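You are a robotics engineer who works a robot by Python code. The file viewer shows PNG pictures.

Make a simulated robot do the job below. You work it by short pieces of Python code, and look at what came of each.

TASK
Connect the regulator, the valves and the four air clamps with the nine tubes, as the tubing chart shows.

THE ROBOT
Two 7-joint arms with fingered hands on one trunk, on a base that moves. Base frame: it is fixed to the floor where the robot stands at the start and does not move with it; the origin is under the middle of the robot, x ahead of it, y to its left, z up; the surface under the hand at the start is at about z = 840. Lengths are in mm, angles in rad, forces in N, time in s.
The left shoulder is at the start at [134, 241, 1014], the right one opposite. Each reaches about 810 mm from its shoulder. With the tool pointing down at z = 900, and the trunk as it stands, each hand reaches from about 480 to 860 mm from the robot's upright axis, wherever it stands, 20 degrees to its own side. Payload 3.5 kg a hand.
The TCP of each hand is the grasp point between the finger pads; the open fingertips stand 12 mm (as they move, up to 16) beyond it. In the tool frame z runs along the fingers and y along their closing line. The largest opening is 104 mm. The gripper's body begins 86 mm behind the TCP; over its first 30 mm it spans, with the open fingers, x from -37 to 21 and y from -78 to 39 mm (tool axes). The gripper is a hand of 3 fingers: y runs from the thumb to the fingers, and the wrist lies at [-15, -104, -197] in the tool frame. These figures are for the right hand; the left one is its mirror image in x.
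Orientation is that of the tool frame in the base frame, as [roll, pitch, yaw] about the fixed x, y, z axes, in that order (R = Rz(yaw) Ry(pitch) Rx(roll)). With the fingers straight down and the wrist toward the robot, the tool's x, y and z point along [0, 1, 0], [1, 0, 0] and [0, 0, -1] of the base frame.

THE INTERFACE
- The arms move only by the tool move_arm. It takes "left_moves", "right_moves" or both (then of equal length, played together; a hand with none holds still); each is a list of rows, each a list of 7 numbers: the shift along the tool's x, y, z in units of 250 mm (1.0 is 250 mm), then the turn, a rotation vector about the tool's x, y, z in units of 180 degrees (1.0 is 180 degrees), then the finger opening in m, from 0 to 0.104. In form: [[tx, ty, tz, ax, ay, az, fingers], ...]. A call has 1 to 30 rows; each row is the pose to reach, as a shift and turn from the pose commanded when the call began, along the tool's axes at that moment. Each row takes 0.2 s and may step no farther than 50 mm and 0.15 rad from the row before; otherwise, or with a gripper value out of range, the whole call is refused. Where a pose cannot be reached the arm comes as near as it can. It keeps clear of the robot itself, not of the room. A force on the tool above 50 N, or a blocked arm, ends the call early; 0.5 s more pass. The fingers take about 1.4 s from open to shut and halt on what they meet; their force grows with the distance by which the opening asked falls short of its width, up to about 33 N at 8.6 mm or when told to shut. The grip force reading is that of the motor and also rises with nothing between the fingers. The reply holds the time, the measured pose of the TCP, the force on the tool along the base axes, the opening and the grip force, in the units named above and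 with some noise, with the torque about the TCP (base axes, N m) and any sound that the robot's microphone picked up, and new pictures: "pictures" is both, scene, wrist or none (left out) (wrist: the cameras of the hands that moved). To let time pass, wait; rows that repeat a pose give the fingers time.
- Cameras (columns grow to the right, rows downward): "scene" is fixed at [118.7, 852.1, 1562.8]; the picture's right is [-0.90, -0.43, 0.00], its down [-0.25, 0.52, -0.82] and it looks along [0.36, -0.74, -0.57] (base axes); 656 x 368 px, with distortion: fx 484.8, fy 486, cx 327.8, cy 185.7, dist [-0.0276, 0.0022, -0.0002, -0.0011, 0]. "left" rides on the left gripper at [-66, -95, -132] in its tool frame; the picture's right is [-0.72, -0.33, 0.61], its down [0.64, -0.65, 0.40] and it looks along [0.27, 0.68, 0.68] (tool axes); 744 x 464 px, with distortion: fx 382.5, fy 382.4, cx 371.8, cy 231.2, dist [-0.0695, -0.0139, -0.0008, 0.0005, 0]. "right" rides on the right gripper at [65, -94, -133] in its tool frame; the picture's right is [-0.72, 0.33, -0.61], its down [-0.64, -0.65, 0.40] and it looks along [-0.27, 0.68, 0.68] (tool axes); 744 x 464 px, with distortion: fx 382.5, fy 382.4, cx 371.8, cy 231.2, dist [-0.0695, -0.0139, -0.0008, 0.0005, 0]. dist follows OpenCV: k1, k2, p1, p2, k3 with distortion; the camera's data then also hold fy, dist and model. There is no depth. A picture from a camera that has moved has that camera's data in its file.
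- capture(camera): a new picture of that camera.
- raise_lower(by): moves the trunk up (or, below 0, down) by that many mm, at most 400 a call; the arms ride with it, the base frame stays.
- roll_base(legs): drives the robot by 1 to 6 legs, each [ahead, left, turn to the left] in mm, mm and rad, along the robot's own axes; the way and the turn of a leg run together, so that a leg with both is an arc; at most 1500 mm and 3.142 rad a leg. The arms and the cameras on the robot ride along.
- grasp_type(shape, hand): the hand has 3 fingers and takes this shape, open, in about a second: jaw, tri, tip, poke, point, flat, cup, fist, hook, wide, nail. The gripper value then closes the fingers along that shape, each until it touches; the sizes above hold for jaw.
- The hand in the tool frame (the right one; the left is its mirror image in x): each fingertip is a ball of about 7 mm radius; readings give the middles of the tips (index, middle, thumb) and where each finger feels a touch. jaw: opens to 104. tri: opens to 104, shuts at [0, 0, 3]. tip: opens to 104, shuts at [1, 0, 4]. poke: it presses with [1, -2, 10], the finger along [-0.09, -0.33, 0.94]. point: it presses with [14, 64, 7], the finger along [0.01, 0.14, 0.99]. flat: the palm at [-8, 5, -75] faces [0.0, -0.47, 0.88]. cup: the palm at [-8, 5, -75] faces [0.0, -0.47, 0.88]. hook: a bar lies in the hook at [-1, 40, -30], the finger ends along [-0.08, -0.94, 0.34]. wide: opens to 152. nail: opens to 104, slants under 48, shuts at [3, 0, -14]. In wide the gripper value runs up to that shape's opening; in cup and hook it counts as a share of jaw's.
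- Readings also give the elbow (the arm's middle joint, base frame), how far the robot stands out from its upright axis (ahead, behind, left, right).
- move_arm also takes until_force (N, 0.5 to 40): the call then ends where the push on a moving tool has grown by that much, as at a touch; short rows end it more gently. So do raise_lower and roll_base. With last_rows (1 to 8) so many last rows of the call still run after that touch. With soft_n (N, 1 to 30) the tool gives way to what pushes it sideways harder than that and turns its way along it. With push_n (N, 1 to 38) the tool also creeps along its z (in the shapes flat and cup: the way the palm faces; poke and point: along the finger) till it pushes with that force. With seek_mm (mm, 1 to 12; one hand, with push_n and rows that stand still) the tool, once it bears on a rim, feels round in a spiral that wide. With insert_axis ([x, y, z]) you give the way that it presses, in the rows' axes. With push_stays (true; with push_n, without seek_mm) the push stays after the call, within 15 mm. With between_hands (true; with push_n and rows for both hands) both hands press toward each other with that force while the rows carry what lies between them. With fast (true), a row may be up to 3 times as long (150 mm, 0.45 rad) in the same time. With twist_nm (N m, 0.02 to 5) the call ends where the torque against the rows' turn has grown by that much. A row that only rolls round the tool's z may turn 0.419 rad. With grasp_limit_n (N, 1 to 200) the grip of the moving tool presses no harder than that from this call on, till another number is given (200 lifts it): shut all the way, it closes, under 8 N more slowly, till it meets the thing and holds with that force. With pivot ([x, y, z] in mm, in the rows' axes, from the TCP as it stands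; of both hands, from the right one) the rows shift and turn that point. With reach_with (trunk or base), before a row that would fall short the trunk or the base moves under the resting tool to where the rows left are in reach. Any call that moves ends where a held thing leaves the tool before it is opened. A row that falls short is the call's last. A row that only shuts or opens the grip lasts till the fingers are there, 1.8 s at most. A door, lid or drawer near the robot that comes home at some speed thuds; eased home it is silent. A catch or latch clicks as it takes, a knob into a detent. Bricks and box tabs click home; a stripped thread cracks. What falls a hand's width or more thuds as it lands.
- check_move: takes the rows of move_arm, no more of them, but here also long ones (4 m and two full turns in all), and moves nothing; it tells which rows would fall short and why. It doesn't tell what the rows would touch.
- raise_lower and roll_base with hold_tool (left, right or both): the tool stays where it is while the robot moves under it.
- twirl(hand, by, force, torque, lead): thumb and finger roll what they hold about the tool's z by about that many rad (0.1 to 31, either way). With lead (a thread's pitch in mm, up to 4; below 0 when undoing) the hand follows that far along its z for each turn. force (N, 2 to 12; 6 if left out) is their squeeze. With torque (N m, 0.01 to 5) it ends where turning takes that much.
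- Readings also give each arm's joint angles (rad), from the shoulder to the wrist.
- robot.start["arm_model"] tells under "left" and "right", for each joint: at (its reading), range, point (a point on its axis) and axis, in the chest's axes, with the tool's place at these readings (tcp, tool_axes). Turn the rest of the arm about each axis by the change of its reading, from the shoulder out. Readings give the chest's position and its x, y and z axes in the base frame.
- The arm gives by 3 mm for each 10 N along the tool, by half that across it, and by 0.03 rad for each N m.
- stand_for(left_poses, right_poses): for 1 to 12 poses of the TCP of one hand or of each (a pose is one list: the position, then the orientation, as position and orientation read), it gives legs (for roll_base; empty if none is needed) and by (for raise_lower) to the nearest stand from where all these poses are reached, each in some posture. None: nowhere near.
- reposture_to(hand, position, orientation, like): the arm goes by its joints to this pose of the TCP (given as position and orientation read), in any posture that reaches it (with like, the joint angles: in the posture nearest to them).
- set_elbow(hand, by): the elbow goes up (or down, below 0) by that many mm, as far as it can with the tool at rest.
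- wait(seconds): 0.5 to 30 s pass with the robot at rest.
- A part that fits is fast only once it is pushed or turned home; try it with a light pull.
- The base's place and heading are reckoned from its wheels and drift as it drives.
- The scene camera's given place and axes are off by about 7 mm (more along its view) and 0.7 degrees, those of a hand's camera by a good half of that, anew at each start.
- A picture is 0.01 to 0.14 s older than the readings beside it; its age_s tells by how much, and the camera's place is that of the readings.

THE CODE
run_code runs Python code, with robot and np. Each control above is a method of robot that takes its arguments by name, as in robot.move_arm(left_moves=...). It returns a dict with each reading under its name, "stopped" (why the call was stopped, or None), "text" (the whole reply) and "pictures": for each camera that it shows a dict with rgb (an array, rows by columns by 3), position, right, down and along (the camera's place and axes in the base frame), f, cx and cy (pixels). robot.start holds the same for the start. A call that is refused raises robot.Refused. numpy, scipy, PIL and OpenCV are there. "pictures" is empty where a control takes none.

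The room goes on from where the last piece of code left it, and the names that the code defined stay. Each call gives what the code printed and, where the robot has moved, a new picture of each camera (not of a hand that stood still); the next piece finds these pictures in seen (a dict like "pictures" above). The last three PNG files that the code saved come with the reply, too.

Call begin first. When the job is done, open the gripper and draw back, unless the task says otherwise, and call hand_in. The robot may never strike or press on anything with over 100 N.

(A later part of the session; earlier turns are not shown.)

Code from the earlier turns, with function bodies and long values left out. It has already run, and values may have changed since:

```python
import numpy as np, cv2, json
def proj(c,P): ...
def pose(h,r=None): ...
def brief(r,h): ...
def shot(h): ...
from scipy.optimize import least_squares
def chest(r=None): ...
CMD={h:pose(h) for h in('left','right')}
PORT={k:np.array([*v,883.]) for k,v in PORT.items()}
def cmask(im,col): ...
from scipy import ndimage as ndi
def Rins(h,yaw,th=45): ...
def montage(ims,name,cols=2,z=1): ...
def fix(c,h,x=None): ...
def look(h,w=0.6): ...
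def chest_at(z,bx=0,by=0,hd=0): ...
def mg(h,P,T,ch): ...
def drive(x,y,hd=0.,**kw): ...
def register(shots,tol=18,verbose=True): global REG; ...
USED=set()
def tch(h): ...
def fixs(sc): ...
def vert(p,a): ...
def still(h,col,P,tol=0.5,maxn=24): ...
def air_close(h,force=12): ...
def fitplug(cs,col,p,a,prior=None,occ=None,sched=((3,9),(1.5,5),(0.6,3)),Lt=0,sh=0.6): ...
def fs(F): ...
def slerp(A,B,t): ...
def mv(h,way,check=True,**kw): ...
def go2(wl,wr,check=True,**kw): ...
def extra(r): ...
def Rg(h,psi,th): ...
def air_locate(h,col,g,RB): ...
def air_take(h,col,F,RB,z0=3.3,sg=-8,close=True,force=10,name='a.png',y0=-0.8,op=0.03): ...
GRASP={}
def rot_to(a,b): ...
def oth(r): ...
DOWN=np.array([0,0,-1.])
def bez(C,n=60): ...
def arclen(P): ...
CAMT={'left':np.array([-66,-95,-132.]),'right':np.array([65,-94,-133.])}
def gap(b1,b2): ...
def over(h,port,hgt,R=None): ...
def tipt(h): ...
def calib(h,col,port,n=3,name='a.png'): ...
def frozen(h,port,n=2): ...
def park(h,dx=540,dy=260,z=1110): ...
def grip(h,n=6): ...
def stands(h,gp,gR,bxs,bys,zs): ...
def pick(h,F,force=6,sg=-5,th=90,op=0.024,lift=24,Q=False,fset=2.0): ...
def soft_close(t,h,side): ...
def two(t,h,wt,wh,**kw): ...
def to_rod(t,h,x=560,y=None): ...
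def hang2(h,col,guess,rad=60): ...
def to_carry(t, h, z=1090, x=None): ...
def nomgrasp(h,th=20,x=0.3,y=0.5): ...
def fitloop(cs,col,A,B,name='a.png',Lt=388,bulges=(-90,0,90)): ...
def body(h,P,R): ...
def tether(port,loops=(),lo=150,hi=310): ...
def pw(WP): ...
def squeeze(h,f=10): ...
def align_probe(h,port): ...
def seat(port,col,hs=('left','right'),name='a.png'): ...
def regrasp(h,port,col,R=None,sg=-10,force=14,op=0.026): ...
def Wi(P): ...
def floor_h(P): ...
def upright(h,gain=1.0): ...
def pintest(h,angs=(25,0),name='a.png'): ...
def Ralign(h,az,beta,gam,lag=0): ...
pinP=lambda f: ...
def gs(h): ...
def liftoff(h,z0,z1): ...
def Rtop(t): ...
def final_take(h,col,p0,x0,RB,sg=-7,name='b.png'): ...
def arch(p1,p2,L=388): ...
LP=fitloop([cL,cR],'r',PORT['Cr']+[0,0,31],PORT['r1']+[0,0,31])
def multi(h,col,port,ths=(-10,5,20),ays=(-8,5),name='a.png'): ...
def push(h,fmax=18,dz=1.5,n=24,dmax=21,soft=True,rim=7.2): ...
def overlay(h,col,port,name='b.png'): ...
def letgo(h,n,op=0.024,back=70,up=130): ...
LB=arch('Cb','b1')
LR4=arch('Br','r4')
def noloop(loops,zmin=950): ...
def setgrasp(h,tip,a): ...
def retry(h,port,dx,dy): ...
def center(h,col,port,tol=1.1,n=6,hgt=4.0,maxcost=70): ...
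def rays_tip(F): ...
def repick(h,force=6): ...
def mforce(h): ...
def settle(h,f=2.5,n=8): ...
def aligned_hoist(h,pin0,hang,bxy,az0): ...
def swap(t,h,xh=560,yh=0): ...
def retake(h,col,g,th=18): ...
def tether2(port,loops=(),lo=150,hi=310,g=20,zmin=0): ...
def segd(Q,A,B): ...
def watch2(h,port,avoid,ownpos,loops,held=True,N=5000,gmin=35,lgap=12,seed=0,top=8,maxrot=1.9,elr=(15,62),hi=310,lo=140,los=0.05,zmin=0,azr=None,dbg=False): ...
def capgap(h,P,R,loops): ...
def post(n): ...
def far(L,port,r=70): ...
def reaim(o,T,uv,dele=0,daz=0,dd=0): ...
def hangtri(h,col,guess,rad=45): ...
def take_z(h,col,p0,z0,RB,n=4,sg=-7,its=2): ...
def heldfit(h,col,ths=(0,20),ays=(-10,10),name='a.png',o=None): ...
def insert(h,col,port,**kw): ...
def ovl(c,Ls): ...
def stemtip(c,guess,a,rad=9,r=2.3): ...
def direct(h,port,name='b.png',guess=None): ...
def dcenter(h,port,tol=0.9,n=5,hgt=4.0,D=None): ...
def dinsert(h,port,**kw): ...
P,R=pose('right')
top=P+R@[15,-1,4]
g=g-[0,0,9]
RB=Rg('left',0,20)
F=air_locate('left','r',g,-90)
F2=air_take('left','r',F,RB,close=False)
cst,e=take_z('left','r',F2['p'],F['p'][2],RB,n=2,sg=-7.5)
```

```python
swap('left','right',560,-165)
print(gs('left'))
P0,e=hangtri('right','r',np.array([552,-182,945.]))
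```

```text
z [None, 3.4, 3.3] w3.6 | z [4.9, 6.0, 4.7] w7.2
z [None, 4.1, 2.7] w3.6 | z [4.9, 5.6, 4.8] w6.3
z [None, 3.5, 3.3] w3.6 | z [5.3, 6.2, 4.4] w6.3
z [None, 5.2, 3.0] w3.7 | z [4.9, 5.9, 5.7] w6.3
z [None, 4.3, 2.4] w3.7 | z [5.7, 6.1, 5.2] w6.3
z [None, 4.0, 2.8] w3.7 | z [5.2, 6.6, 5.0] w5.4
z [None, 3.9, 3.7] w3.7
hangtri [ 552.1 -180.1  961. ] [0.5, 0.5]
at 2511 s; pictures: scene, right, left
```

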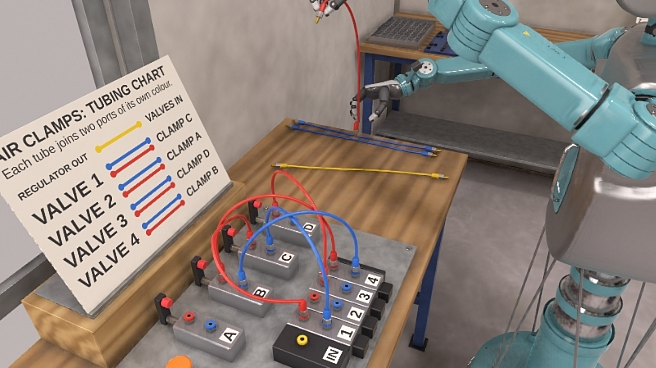

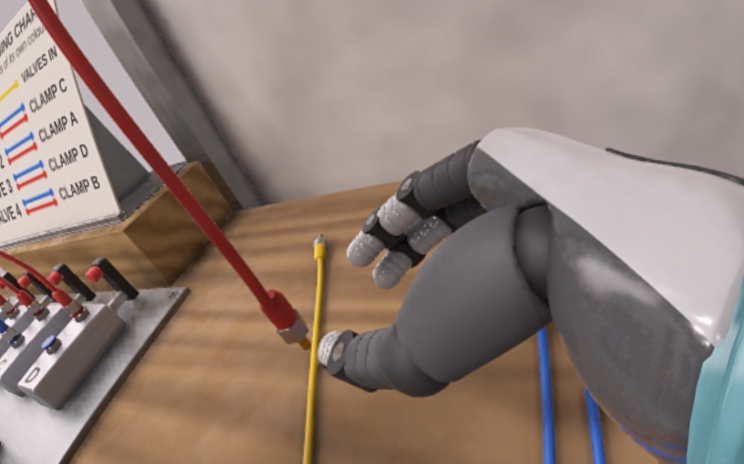

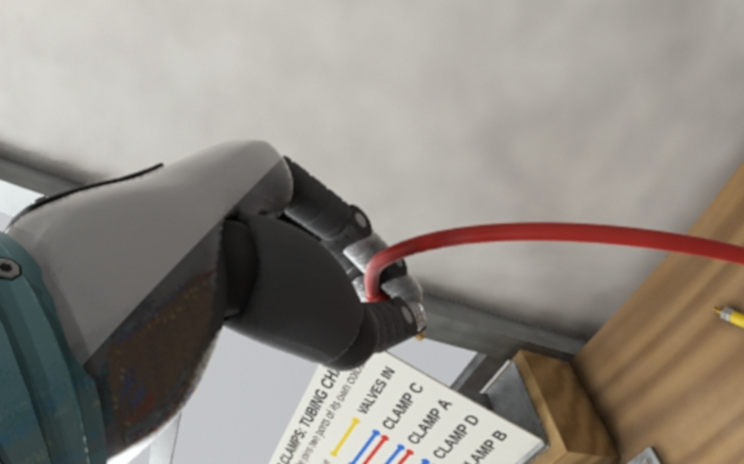

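```python
def retake2(h,col,g,th=18):
    m=1 if h=='right' else -1;F=air_locate(h,col,g,90*m);RB=Rg(h,0,th);n=np.array([0,m,0.]);gp=F['p']+[0,0,7]-RB@np.array([0.3*m,-0.8,3.3])
    mv(h,[(gp-n*75+[0,0,10],RB,0.032),(gp-n*40,RB)]);c3=still(h,col,F['p']+[0,0,10],0.8,8);z0=F['p'][2]
    F2=fitplug([c3],col,F['p'],DOWN,lambda p,a:vert(p,a)+[(p[2]-z0)*3],sched=((3,9),(2,6),(0.6,3)));print('40 off',fs(F2));assert F2['cost']<40
    gp=F2['p']+[0,0,7]-RB@np.array([0.3*m,-0.8,3.3]);mv(h,(CMD[h][0]+gp-pose(h)[0],RB),step=10)
    cst,e=take_z(h,col,F2['p'],z0,RB,n=3,its=3,sg=-8)
    if cst<15 and np.linalg.norm(e)<3.5: air_close(h,10);return True
    return False
print(retake2('right','r',P0-[0,0,9]),gs('left'),gs('right'))
```

```text
waited 21
hang [0.0, 0.0] p[ 544.  -185.7  952.3] a[  0.1   1.5 -57.3] cost 5.8 off[0.0, 0.2] dr[-0.3 -0.6] b[0.52, 0.61]
40 off p[ 543.8 -183.4  952.3] a[  0.5   0.6 -57.3] cost 1.0 off[0.0] dr[-0.3] b[0.39]
[ 543.6 -183.7  952.3] e [ 1.  -0.7  2.6] ptp [0.  0.3 0.1] cost 0.7
[ 544.  -183.6  952.3] e [0.4 0.6 0.2] ptp [0.2 0.1 0.1] cost 0.5
t2543 [[6.3, 3.5, 2.6], [-4.5, 4.4, 5.6], [0.5, -8.1, 3.7]] g4.2 w6.3 T[-0.01, 0.01, 0.0]
t2544 [[6.5, 3.2, 2.6], [-5.2, 3.6, 7.8], [0.7, -7.7, 2.9]] g9.7 w5.3 T[-0.03, 0.02, 0.01]
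True z [None, 4.5, 2.5] w3.7 z [2.6, 7.8, 2.9] w5.3
at 2545 s; pictures: scene, right
```

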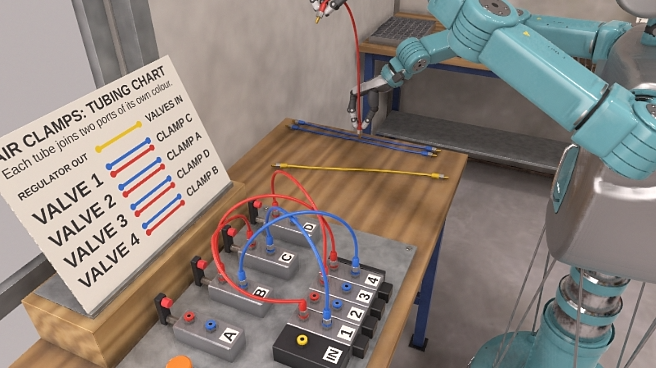

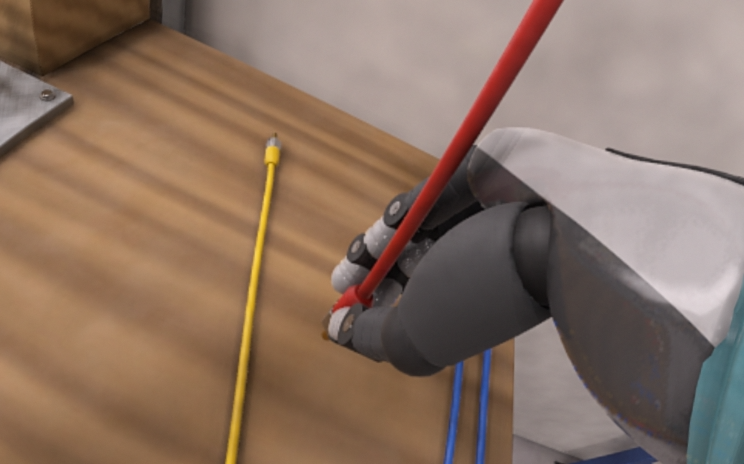

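```python
to_carry('left','right',z=1160)
drive(-190,400)
cL=fix(look('left'),'left');cR=fix(shot('right'),'right');sc=fixs(shot('scene'));register([cL,cR],tol=22);print(gs('left'),gs('right'))
def refit(L,cs,col,A,B,Lt=388):
    # start from the old curve; let a quartic Bezier follow the colour in the pictures
    dts=[]
    for c in cs:
        m=cmask(c['rgb'],col);dts.append(ndi.distance_transform_edt(~m)-ndi.distance_transform_edt(m)*0.5+2)
    up=np.array([0,0,1.]);A=PORT[A]+[0,0,31];B=PORT[B]+[0,0,31];cv=lambda x:bez([A,A+up*x[0],x[1:4],x[4:7],x[7:10],B+up*x[10],B])
    from scipy.spatial import cKDTree
    n=len(L);x0=np.r_[60,L[n//3]+up*50,L[n//2]+up*50,L[2*n//3]+up*50,60];kd=cKDTree(L);x0=least_squares(lambda x:np.r_[kd.query(cv(x))[0],(x-x0)/100,(arclen(cv(x))[-1]-Lt)/3],x0).x
    def f(x):
        P=cv(x);r=[]
        for c,dt in zip(cs,dts):
            uv=proj(c,P);ok=(uv[:,0]>1)&(uv[:,0]<dt.shape[1]-2)&(uv[:,1]>1)&(uv[:,1]<dt.shape[0]-2)
            r.append(np.where(ok,ndi.map_coordinates(dt,[uv[:,1],uv[:,0]],order=1,mode='nearest'),4))
        return np.r_[np.concatenate(r),(arclen(P)[-1]-Lt)/3,(x-x0)/25]
    return cv(least_squares(f,x0,loss='cauchy',f_scale=4,x_scale=10).x)
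LO_={'Cr':(LP,'r','Cr','r1'),'Cb':(LB,'b','Cb','b1'),'Br':(LR4,'r','Br','r4'),'Dr':(arch('Dr','r3'),'r','Dr','r3'),'Bb':(arch('Bb','b4'),'b','Bb','b4')}
LPS={k:refit(v[0],[cL,cR,sc],*v[1:]) for k,v in LO_.items()};LOOPS=list(LPS.values())
montage([ovl(cR,LOOPS),ovl(cL,LOOPS)],'a.png',2)
for k,L in LPS.items(): print(k,[L[i].round().tolist() for i in np.linspace(0,len(L)-1,7).astype(int)])
```

```text
t2550 [None, [7.6, 8.2, 5.1], [-0.8, -3.8, 1.6]] g10.2 w3.7 T[0.0, -0.04, 0.0] | t2550 [[5.7, 3.1, 3.7], [-4.7, 3.6, 5.0], [1.4, -8.5, 3.4]] g9.8 w6.3 T[-0.02, 0.03, 0.0]
base [-187.5, 406.9, -0.001] None []
REG [-24.37, 45.29, 1.12, 3.77] n 9 rms 0.4
z [None, 4.3, 2.0] w3.7 z [3.1, 5.2, 2.7] w5.3
Cr [[560.0, 292.0, 936.0], [556.0, 315.0, 986.0], [539.0, 395.0, 1026.0], [493.0, 456.0, 1006.0], [424.0, 448.0, 966.0], [375.0, 407.0, 948.0], [369.0, 400.0, 936.0]]
Cb [[516.0, 288.0, 936.0], [491.0, 305.0, 1024.0], [456.0, 330.0, 1059.0], [422.0, 350.0, 1073.0], [376.0, 373.0, 1069.0], [335.0, 392.0, 1031.0], [324.0, 396.0, 936.0]]
Br [[551.0, 396.0, 936.0], [500.0, 351.0, 1077.0], [446.0, 307.0, 1071.0], [435.0, 301.0, 1066.0], [423.0, 296.0, 1063.0], [396.0, 276.0, 1020.0], [381.0, 265.0, 936.0]]
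Dr [[570.0, 187.0, 935.0], [541.0, 225.0, 1018.0], [502.0, 261.0, 1084.0], [468.0, 267.0, 1085.0], [425.0, 276.0, 1062.0], [386.0, 299.0, 1015.0], [377.0, 310.0, 936.0]]
Bb [[506.0, 392.0, 936.0], [474.0, 386.0, 1022.0], [425.0, 366.0, 1078.0], [390.0, 337.0, 1084.0], [361.0, 302.0, 1062.0], [340.0, 273.0, 1010.0], [336.0, 261.0, 936.0]]
at 2554 s; pictures: scene, right, left, a.png
```

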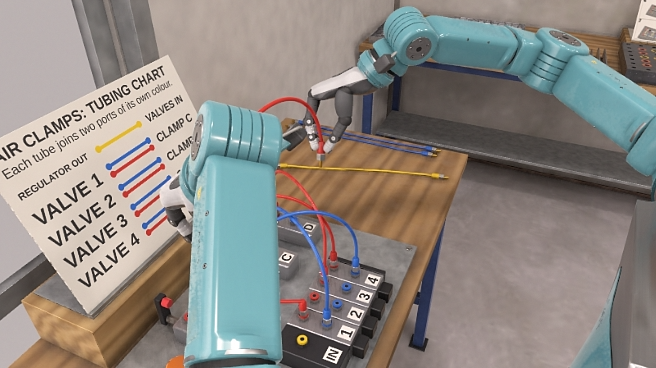

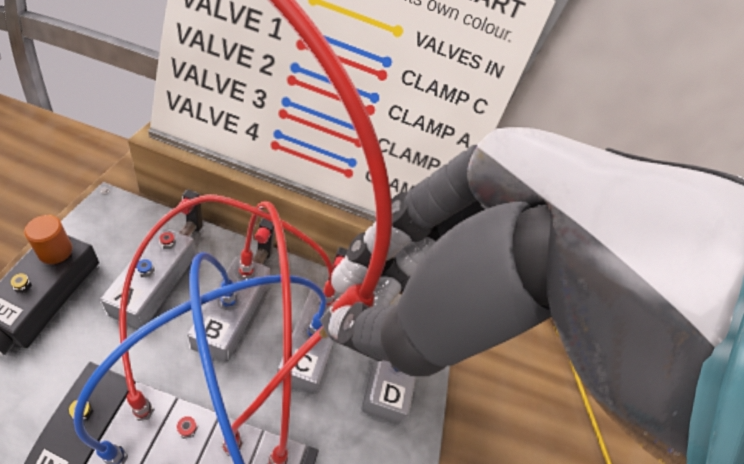

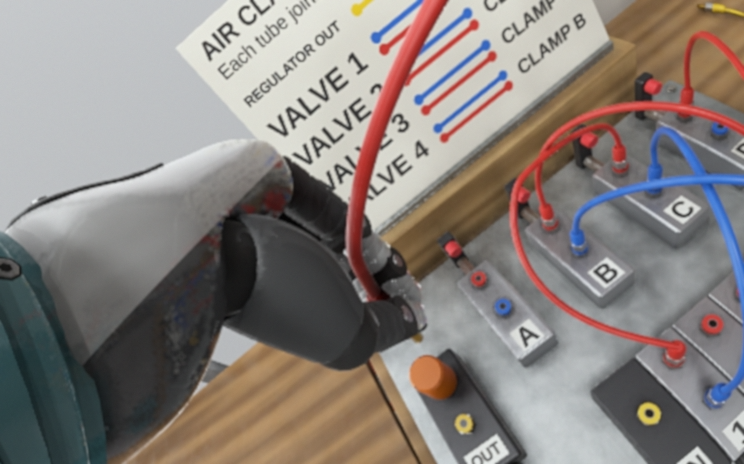

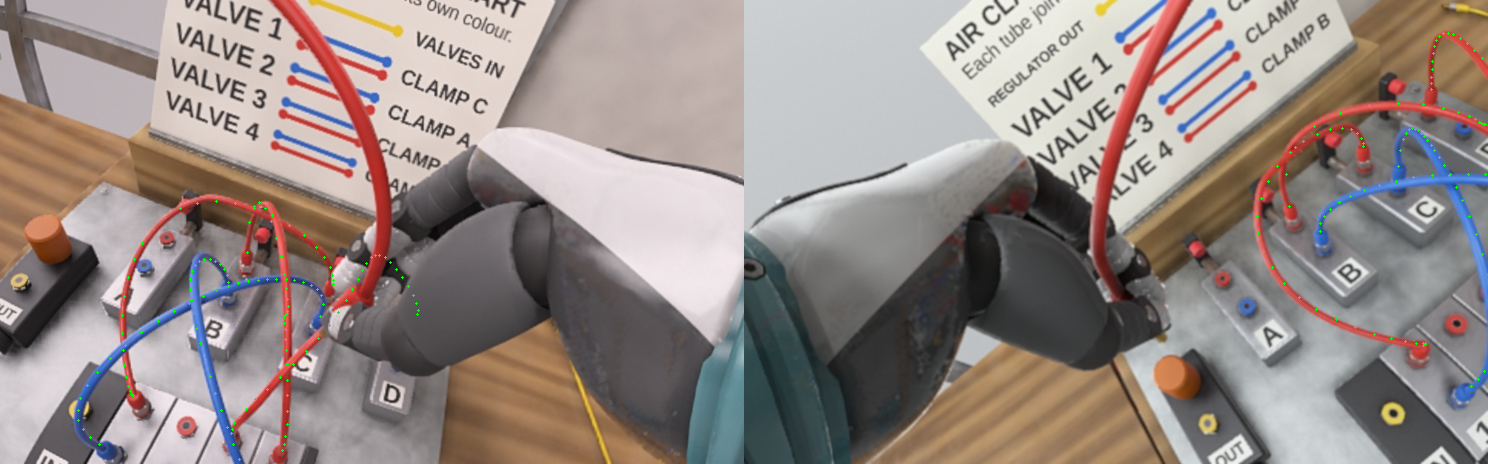

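```python
h,o,port,col='right','left','r2','r'
Fh=heldfit(h,col);P,R=pose(h);GRASP[h]=(R.T@(Fh['p']-P),R.T@Fh['a'])
def Rup(h,psi):
    R=Rg(h,psi,12);return rot_to(R@GRASP[h][1],DOWN)@R
for psi in(-30,-15,0,15,30,45,60):
    gp,gR=over(h,port,-5,Rup(h,psi));print(psi,capgap(h,gp,gR,LOOPS),[mg(h,gp,gR,chest_at(1195,bx,by)) for bx,by in((-187,407),(-215,360),(-215,420))])
```

```text
0 -10 cost 2 [-1.8 -1.2 13.2] [-9.8 -5.6 56.2]
0 10 cost 2 [-1.8 -1.3 12.9] [-10.1  -5.8  56.1]
20 -10 cost 2 [-1.7 -1.3 12.8] [-9.5 -6.  56.2]
20 10 cost 2 [-2.2 -1.1 14.4] [-10.5  -4.   56.2]
-30 [24, 3, 34, 9, 4] ['0.38', '0.42', '0.44']
-15 [29, 14, 28, 11, 1] ['0.54', '0.60', '0.65']
0 [30, 20, 23, 7, 1] ['0.70', '0.73', '0.81']
15 [28, 17, 20, 5, -10] ['0.74', '0.80', '0.85']
30 [26, 14, 19, 3, -28] ['0.82', '0.83', '0.96']
45 [23, 10, 8, -2, -42] ['0.96', '0.81', '0.96']
60 [21, 6, -9, -15, -27] ['0.92', '0.72', '0.86']
at 2555 s; pictures: scene, a.png
```

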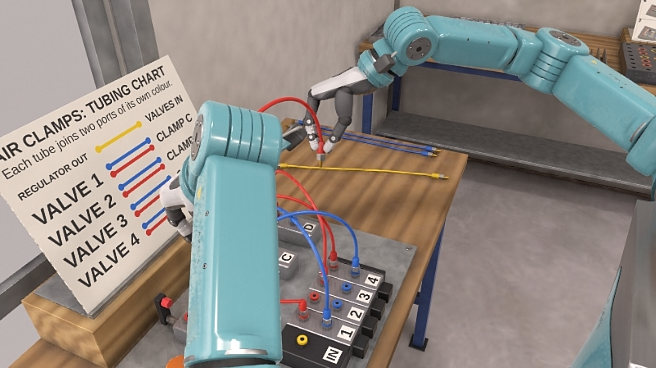

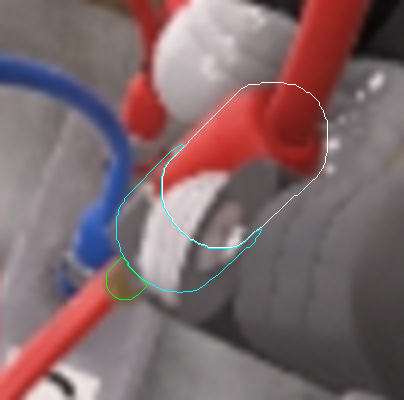

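```python
gp,gR=over(h,port,22,Rup(h,-8))
WP=watch2(o,port,body(h,gp,gR),gp+gR@CAMT[h],LOOPS+[post(n) for n in USED],N=9000,lo=165,hi=260,lgap=12,los=0.055,top=10,elr=(18,55),zmin=1010,dbg=True)
```

```text
835 {'t': 26761, 'g': 4957, 'los': 2212, 'l': 562, 'occ': 5, 'ik': 288}
[ 219.   391.7 1019.3] z [ 0.9  0.  -0.4] y [0.4 0.5 0.8] [0.5 0.4] el 20 az -166 d 320 mm 0.29 gap 40 lg 71 bl 48 los 0.12 sc 4.2
[ 201.1  431.4 1014.9] z [ 0.9  0.1 -0.4] y [0.3 0.6 0.7] [0.8 0.5] el 21 az -171 d 320 mm 0.30 gap 58 lg 99 bl 45 los 0.12 sc 4.5
[ 207.   392.6 1032.2] z [ 0.9 -0.2 -0.5] y [0.5 0.2 0.8] [0.4 0.4] el 19 az -176 d 350 mm 0.30 gap 40 lg 84 bl 44 los 0.11 sc 4.7
[ 373.2  493.1 1045.9] z [ 0.7 -0.4 -0.6] y [ 0.2 -0.7  0.7] [ 0.7 -0. ] el 23 az 126 d 290 mm 0.55 gap 59 lg 65 bl 38 los 0.06 sc 4.7
[ 392.3  515.9 1013.6] z [ 0.6 -0.1 -0.8] y [ 0.3 -0.9  0.4] [ 0.4 -0.4] el 25 az 123 d 290 mm 0.58 gap 66 lg 58 bl 38 los 0.06 sc 4.7
[ 204.9  410.6 1017.5] z [ 0.9 -0.3 -0.4] y [0.5 0.4 0.7] [0.4 0.4] el 18 az -179 d 350 mm 0.31 gap 51 lg 85 bl 44 los 0.11 sc 4.8
[ 228.   446.5 1026.4] z [ 0.9 -0.1 -0.5] y [0.5 0.5 0.7] [0.7 0.4] el 23 az 179 d 320 mm 0.28 gap 36 lg 82 bl 39 los 0.12 sc 4.9
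[ 241.7  449.9 1019.2] z [ 0.8 -0.3 -0.5] y [0.5 0.4 0.7] [0.6 0.4] el 22 az 173 d 320 mm 0.23 gap 35 lg 69 bl 38 los 0.11 sc 4.9
[ 249.5  471.4 1011.7] z [ 0.8 -0.4 -0.4] y [0.5 0.5 0.7] [0.6 0.5] el 20 az 166 d 320 mm 0.23 gap 54 lg 76 bl 38 los 0.09 sc 5.0
[ 219.9  406.  1010.9] z [ 0.8 -0.1 -0.6] y [0.4 0.8 0.5] [0.5 0.3] el 31 az -168 d 320 mm 0.16 gap 38 lg 75 bl 38 los 0.12 sc 5.0
at 2555 s; pictures: none, as the robot has not moved
```

```python
WP1=WP
WP=watch2(o,port,body(h,gp,gR),gp+gR@CAMT[h],LOOPS+[post(n) for n in USED],N=25000,lo=165,hi=280,lgap=12,los=0.035,top=10,elr=(18,55),zmin=1000,azr=(60,120),dbg=True)
```

```text
1197 {'t': 13996, 'l': 431, 'los': 1178, 'g': 24, 'ik': 235}
[ 417.7  506.3 1026.7] z [ 0.8 -0.2 -0.6] y [ 0.2 -0.8  0.6] [ 0.8 -0.4] el 19 az 118 d 260 mm 0.68 gap 78 lg 42 bl 45 los 0.05 sc 3.8
[ 399.3  505.8 1017.5] z [ 0.5 -0.6 -0.6] y [ 0.3 -0.6  0.8] [ 0.7 -0. ] el 19 az 116 d 290 mm 0.86 gap 101 lg 38 bl 46 los 0.04 sc 4.1
[ 507.6  496.7 1045.7] z [ 0.3 -0.3 -0.9] y [ 0.1 -0.9  0.4] [ 0.7 -0.4] el 35 az 85 d 320 mm 0.45 gap 141 lg 29 bl 49 los 0.04 sc 4.2
[ 472.5  509.1 1007.5] z [-0.2 -0.6 -0.8] y [ 0.8 -0.6  0.3] [0.7 0.2] el 37 az 88 d 320 mm 0.56 gap 129 lg 22 bl 46 los 0.04 sc 4.5
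[ 450.2  511.  1007.8] z [ 0.3 -0.3 -0.9] y [ 0.4 -0.8  0.4] [ 0.7 -0.3] el 34 az 104 d 290 mm 0.99 gap 116 lg 28 bl 39 los 0.04 sc 4.5
[ 406.   500.6 1024.8] z [ 0.3 -0.7 -0.6] y [ 0.6 -0.3  0.7] [0.8 0.3] el 27 az 117 d 290 mm 0.89 gap 98 lg 34 bl 39 los 0.04 sc 4.6
[ 411.5  487.3 1057.1] z [ 0.6 -0.4 -0.7] y [ 0.1 -0.8  0.6] [ 0.8 -0.1] el 27 az 113 d 290 mm 0.72 gap 82 lg 51 bl 40 los 0.04 sc 4.6
[ 450.3  513.7 1000. ] z [ 0.1 -0.4 -0.9] y [ 0.7 -0.6  0.3] [ 0.8 -0.1] el 38 az 103 d 290 mm 0.97 gap 122 lg 28 bl 37 los 0.05 sc 4.7
[ 478.8  517.4 1000.7] z [-0.3 -0.6 -0.8] y [ 0.9 -0.3 -0.1] [0.8 0.3] el 46 az 78 d 320 mm 0.52 gap 140 lg 29 bl 45 los 0.07 sc 4.8
[ 417.6  504.5 1008.9] z [ 0.2 -0.6 -0.8] y [ 0.8 -0.4  0.5] [0.7 0.1] el 35 az 113 d 290 mm 0.93 gap 104 lg 29 bl 34 los 0.05 sc 4.9
at 2555 s; pictures: none, as the robot has not moved
```

```python
w=WP[1];RL0=CMD['left'][1]
S=[((np.array([405,560,1130.]),slerp(RL0,w['R'],0.5)),(np.array([325,340,1135.]),gR)),
   ((np.array([400,525,1075.]),w['R']),(np.array([335,350,1035.]),gR)),
   ((w['P']+[0,0,8],w['R']),(gp+[-16,0,4],gR))]
for wl,wr in S: print(gap(body('left',*wl),body('right',*wr)),capgap('left',*wl,LOOPS),capgap('right',*wr,LOOPS))
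for wl,wr in S:
    r=go2(wl,wr,step=10,astep=0.06);print(gs('left'),'|',gs('right'),r['right_contact_force'])
F=calib(h,col,port,n=2);D=direct(h,port)
```

```text
142.65492343311368 [165, 180, 213, 266, 180] [186, 71, 107, 109, 59]
133.4683335034904 [112, 130, 179, 215, 136] [89, 20, 61, 50, 9]
104.74159003646503 [68, 111, 163, 184, 119] [34, 17, 42, 20, -11]
z [None, 4.1, 2.4] w4.1 | z [2.6, 4.8, 2.7] w5.6 [0.2, -0.4, -0.2]
z [None, 3.8, 1.2] w4.1 | z [2.8, 4.6, 2.3] w5.6 [0.5, 0.1, 0.2]
z [None, 4.5, 1.7] w4.1 | z [3.1, 5.1, 3.6] w5.7 [0.5, -0.6, 0.0]
tip-port [-15.2  -0.4  29.3] tilt [0.8 0.5] cost 40 off [0.3, 0.4] b [0.32, 0.59] [4, 3] tool [-1.1 -1.9 13.4] [-9.6 -5.  56.3]
tip-port [-15.1  -0.2  29.4] tilt [1.2 0.3] cost 40 off [0.2, 0.4] b [0.32, 0.59] [4, 3] tool [-0.6 -2.1 13.2] [-9.7 -4.5 56.3]
frozen tip [-5.  -4.1 37.8] axis [-9.6 -4.8 56.3] spread [0.4 0.  0.2 0.1 0.4 0. ]
direct tip-port [-15.8   1.   29.7] res [0.1, 0.1] [[0.35, 3.49, 3.14], [0.6, 5.15, 10.58]] [4, 3] tool tip [-3.4 -5.3 37.3]
at 2565 s; pictures: scene, right, left, a.png, b.png
```

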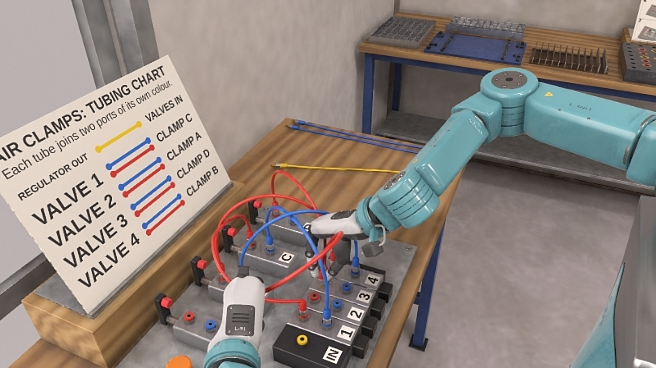

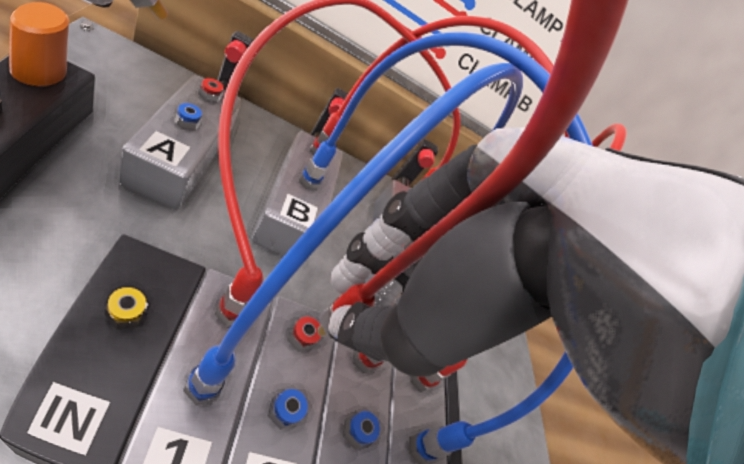

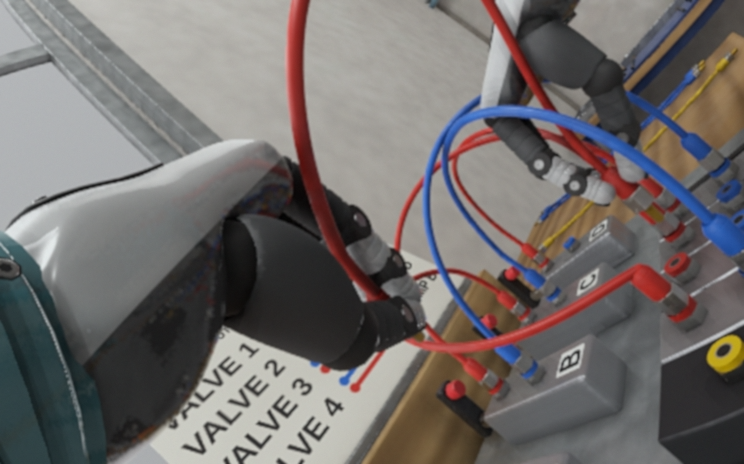

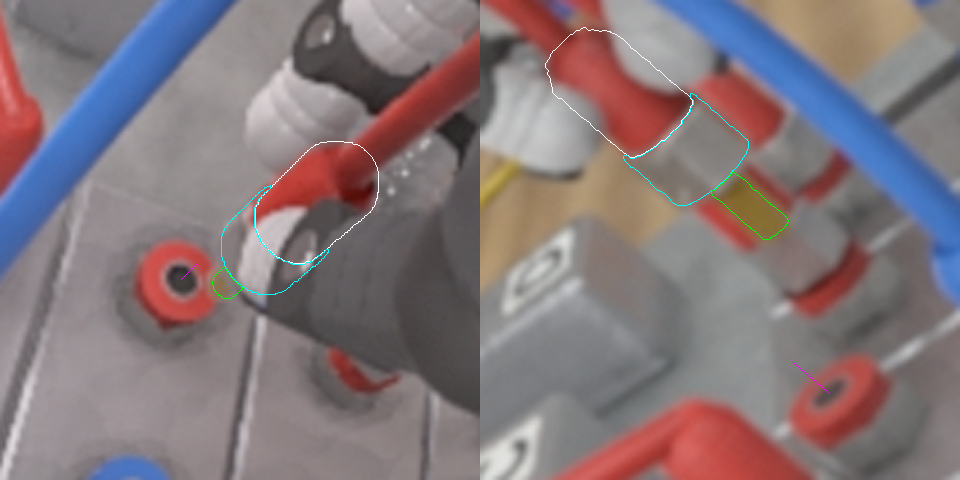

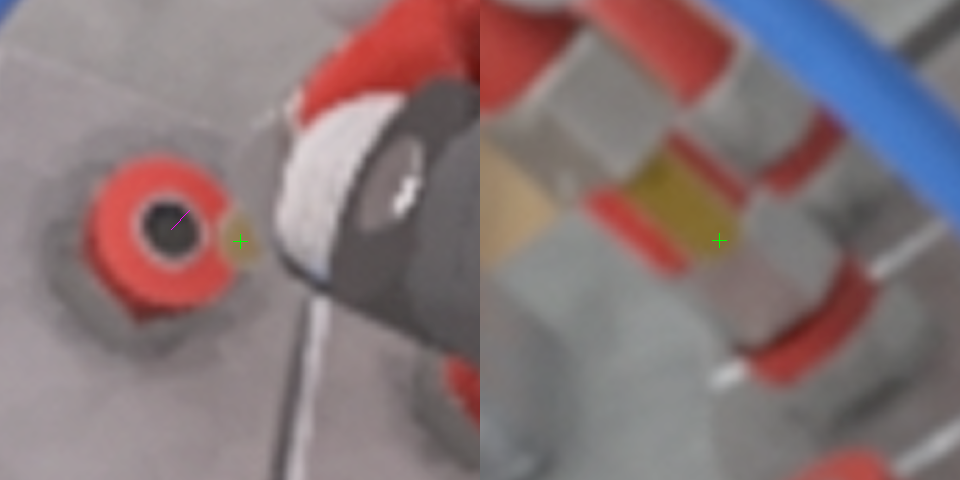

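```python
ok=insert(h,col,port);print(ok,gs('left'),gs('right'))
```

```text
tip-port [-15.6   0.4  29.3] tilt [0.2 1.5] cost 39 off [0.2, 0.4] b [0.32, 0.59] [4, 3] tool [-0.5 -2.2 13.3] [-8.6 -5.6 56.4]
tip-port [-2.3  0.   2.2] tilt [1.  1.3] cost 37 off [0.1, 1.0] b [0.28, 0.59] [3, 2] tool [-1.7 -2.6 12.7] [-8.7 -4.8 56.4]
tip-port [ 0.  -0.1  4.4] tilt [0.6 1.4] cost 25 off [0.0, 0.3] b [0.3, 0.59] [4, 3] tool [-1.  -1.8 12.7] [-8.6 -5.3 56.4]
depth 4.4 [-0.3  0.3] [0.1, 0.0, 1.3]
d4.6 F1.9  | d4.4 F3.7  | d7.8 F3.0  | d8.3 F5.0  | d9.8 F6.5  | d9.9 F8.1  | d10.3 F8.7  | d11.1 F9.8  | d11.9 F11.7  | d14.5 F9.1 ['heard: snap'] | t2584 [[5.3, 3.7, 3.2], [-5.4, 2.9, 6.5], [1.3, -7.0, 2.6]] g10.6 w6.0 T[-0.02, 0.01, 0.01]
pull [-0.65, 0.16, -4.43] rise 0.7 True
True z [None, 3.6, 3.5] w4.1 z [3.3, 7.0, 2.5] w5.7
at 2595 s; pictures: scene, right, b.png, a.png
```

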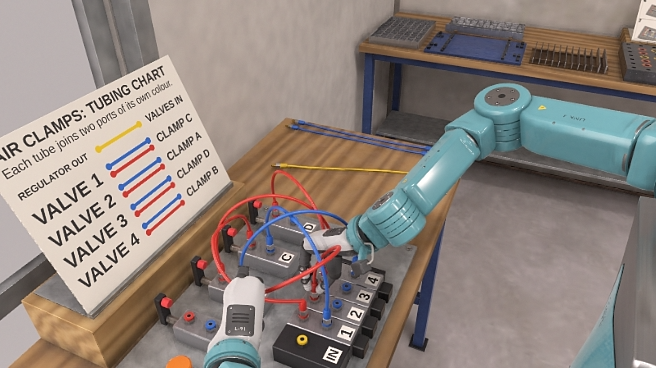

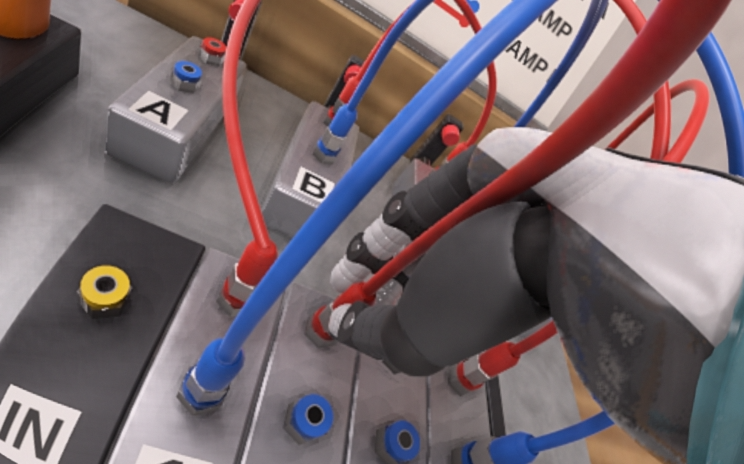

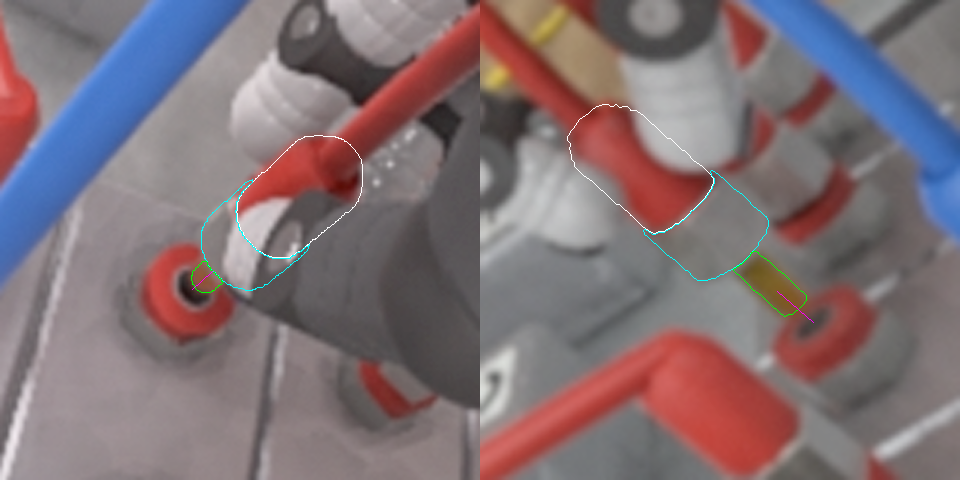

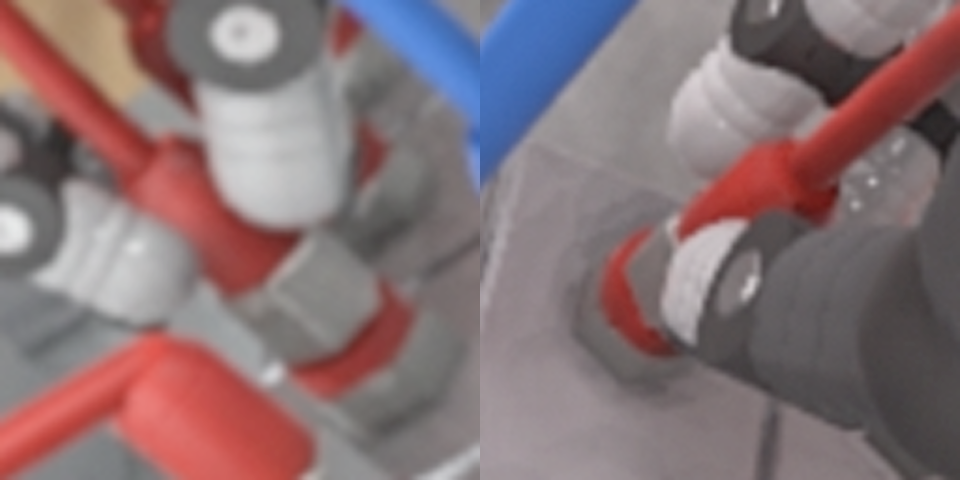

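```python
USED.add('r2')
p,R=CMD[h];mv(h,[(p,R,0.027),(p,R,0.027)],strict=False)
r=mv(h,[(p+[0,0,10],R),(p+[-2,-19,26],R),(p+[-25,-22,50],R),(p+[-65,-22,105],R),(p+[-90,-30,200],R)],step=10);print(brief(r,h),oth(r),gs('left'))
h,o,port,col='left','right','Ar','r'
Fh=heldfit(h,col,ths=(-5,12),ays=(-10,5));P,R=pose(h);GRASP[h]=(R.T@(Fh['p']-P),R.T@Fh['a']);print(tch(h))
for psi in(-45,-30,-15,0,15,30):
    gp,gR=over(h,port,-5,Rup(h,psi));print(psi,capgap(h,gp,gR,LOOPS),[mg(h,gp,gR,chest_at(1195,bx,by)) for bx,by in((-187,407),(-130,420),(-130,480),(-105,450))])
```

```text
t2602 right p[ 284.3  322.4 1125.7] F[-1.4 -0.4 -0.7] w27.4 g0.1 stop:None [] z [None, 3.8, 3.7] w4.1
-5 -10 cost 3 [ 4.1  0.7 12.3] [11.3 -7.5 55.7]
-5 5 cost 0 [2.1 3.9 9.2] [ 2.1 14.5 55.4]
12 -10 cost 3 [ 4.1  0.8 12.7] [11.5 -7.4 55.6]
12 5 cost 3 [ 4.2  0.7 12.5] [11.5 -7.3 55.7]
t2602 [None, [6.1, 8.4, 3.8], [-2.1, -4.3, 2.4]] g9.4 w4.1 T[0.01, 0.02, 0.0]
-45 [38, 126, 66, 200, 88] ['  - ', '  - ', '  - ', '0.39']
-30 [35, 107, 74, 180, 81] ['  - ', '0.17', '  - ', '0.46']
-15 [31, 94, 82, 164, 64] ['  - ', '0.42', '  - ', '0.48']
0 [28, 86, 61, 150, 54] ['  - ', '0.43', '  - ', '0.48']
15 [27, 85, 44, 138, 54] ['  - ', '0.40', '  - ', '0.44']
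30 [27, 93, 34, 134, 64] ['  - ', '0.33', '  - ', '0.38']
at 2603 s; pictures: scene, right, a.png
```

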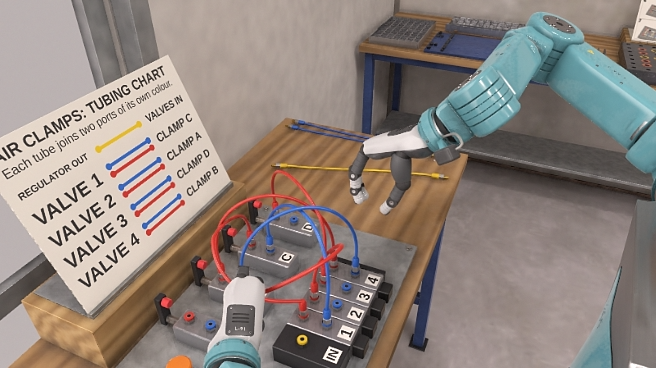

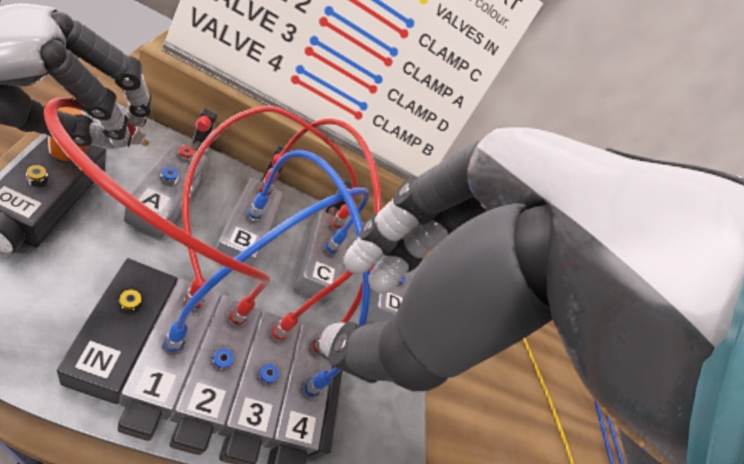

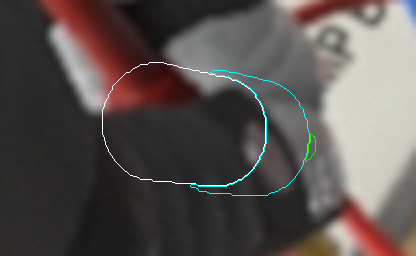

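```python
setgrasp(h,np.array([4.1,0.7,12.5])+25*np.array([11.4,-7.4,55.7])/57.3,[11.4,-7.4,55.7])
gp,gR=over(h,port,22,Rup(h,-25))
go2((np.array([445,515,1035.]),gR),(np.array([250,250,1160.]),Rg('right',0,15)),step=10,astep=0.05);print(gs(h))
drive(-100,430,hold_tool='left');print(gs(h))
cL=fix(look('left'),'left');cR=fix(shot('right'),'right');register([cL,cR],tol=18)
LPS={k:refit(LPS[k],[cL,cR],*v[1:]) for k,v in LO_.items()};LOOPS=list(LPS.values());LN=arch('Ar','r2')
gp,gR=over(h,port,22,Rup(h,-25));print(mg(h,gp,gR,chest()),capgap(h,gp,gR,LOOPS))
WP=watch2(o,port,body(h,gp,gR),gp+gR@CAMT[h],LOOPS+[far(LN,port)]+[post(n) for n in USED],held=False,N=9000,lgap=15,los=0.05,top=10,elr=(17,55),dbg=True)
```

```text
z [None, 4.1, 3.1] w4.1
base [-99.2, 428.7, -0.003] None []
z [None, 3.8, 3.5] w4.1
REG [-24.01, 48.08, 0.76, 3.77] n 9 rms 1.46
0.89 [48, 144, 86, 191, 97]
1159 {'g': 20063, 'l': 13190, 'los': 796, 'occ': 27, 'ik': 461}
[611.1 325.7 987.9] z [ 0.1  0.1 -1. ] y [0.7 0.7 0.2] [-0.7 -0.4] el 39 az -103 d 290 mm 0.41 gap 127 lg 25 bl 55 los 0.16 sc 3.4
[ 597.8  350.  1001.9] z [ 0.3  0.6 -0.7] y [0.5 0.5 0.6] [-0.7  0. ] el 26 az -109 d 290 mm 0.77 gap 108 lg 16 bl 62 los 0.06 sc 3.6
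[606.8 304.4 984. ] z [ 0.2  0.2 -1. ] y [0.5 0.8 0.3] [-0.5 -0.4] el 29 az -103 d 320 mm 0.46 gap 144 lg 22 bl 63 los 0.08 sc 3.6
[ 588.   353.4 1090.9] z [ 0.7  0.2 -0.7] y [0.1 0.9 0.4] [-0.7 -0.3] el 33 az -112 d 320 mm 0.49 gap 117 lg 32 bl 55 los 0.07 sc 3.7
[599.5 337.2 989.3] z [-0.1  0.8 -0.5] y [ 1.   0.1 -0. ] [-0.6  0.4] el 37 az -95 d 320 mm 0.50 gap 122 lg 20 bl 61 los 0.07 sc 3.7
[ 603.5  384.1 1025.3] z [ 0.1  0.4 -0.9] y [0.6 0.7 0.4] [-0.6  0.1] el 42 az -105 d 290 mm 0.30 gap 79 lg 24 bl 52 los 0.06 sc 3.9
[ 605.3  308.2 1023.8] z [ 0.6  0.3 -0.7] y [-0.2  0.9  0.3] [-0.3 -0.4] el 21 az -100 d 350 mm 0.75 gap 143 lg 29 bl 71 los 0.06 sc 4.0
[ 544.3  278.3 1054.4] z [ 0.8  0.2 -0.5] y [0.2 0.8 0.6] [-0.7 -0.5] el 18 az -118 d 350 mm 0.84 gap 176 lg 22 bl 63 los 0.07 sc 4.1
at 2610 s; pictures: scene, right, left
```

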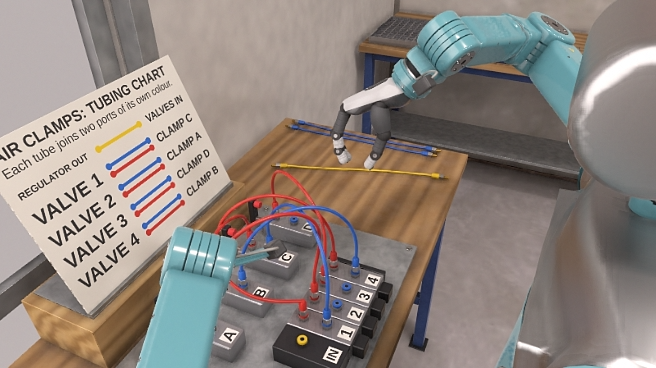

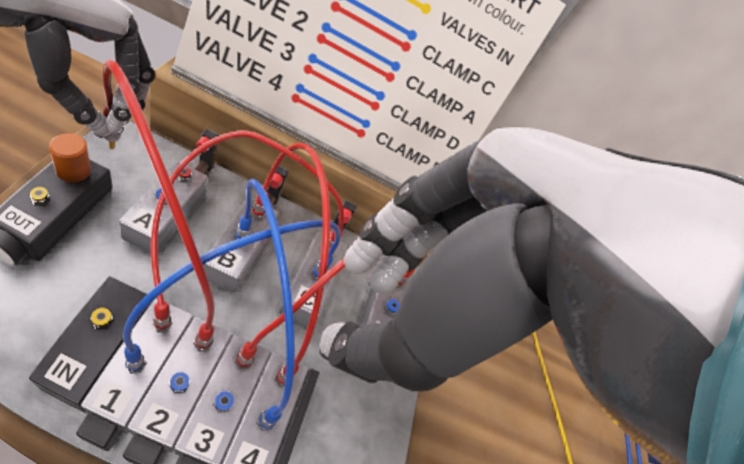

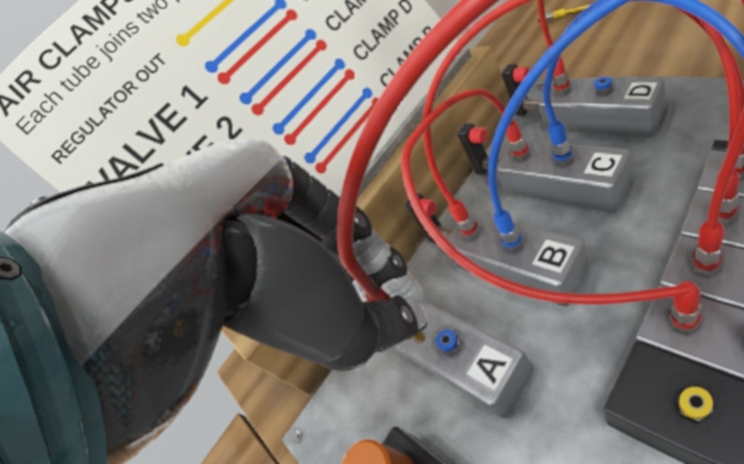

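```python
w=WP[3]
mv(o,[(np.array([480,300,1150.]),slerp(CMD[o][1],w['R'],0.7),0.012),(w['P'],w['R'])],step=16,astep=0.09)
r=mv(h,[(np.array([500,515,1010.]),gR),(gp+[-5,18,4],gR)],step=8,astep=0.05);print(gs(h),r['left_contact_force'])
cL=fix(look('left'),'left');cR=fix(shot('right'),'right');register([cL,cR],tol=12)
F=calib(h,col,port,n=2);D=direct(h,port)
```

```text
z [None, 3.6, 1.8] w4.1 [-0.8, -1.3, 0.8]
REG [-24.0, 45.61, -0.01, 4.18] n 5 rms 2.46
tip-port [-7.8 20.8 31.4] tilt [ 6.2 -0. ] cost 105 off [0.3, 1.6] b [0.44, 0.55] [2, 2] tool [ 5.2 -1.5  6.1] [13.9 -1.7 55.6]
tip-port [-7.7 20.6 31.4] tilt [ 6.4 -0.2] cost 107 off [0.5, 1.5] b [0.45, 0.56] [2, 2] tool [ 5.  -1.7  6. ] [13.6 -1.4 55.6]
frozen tip [11.1 -2.3 30.3] axis [13.8 -1.6 55.6] spread [0.2 0.1 0.1 0.2 0.3 0.1]
direct tip-port [-8.6 20.6 31.5] res [0.1, 0.1] [[0.46, 3.83, 4.28], [0.57, 4.7, 8.25]] [2, 2] tool tip [ 9.9 -3.5 29.3]
at 2621 s; pictures: scene, right, left, a.png, b.png
```

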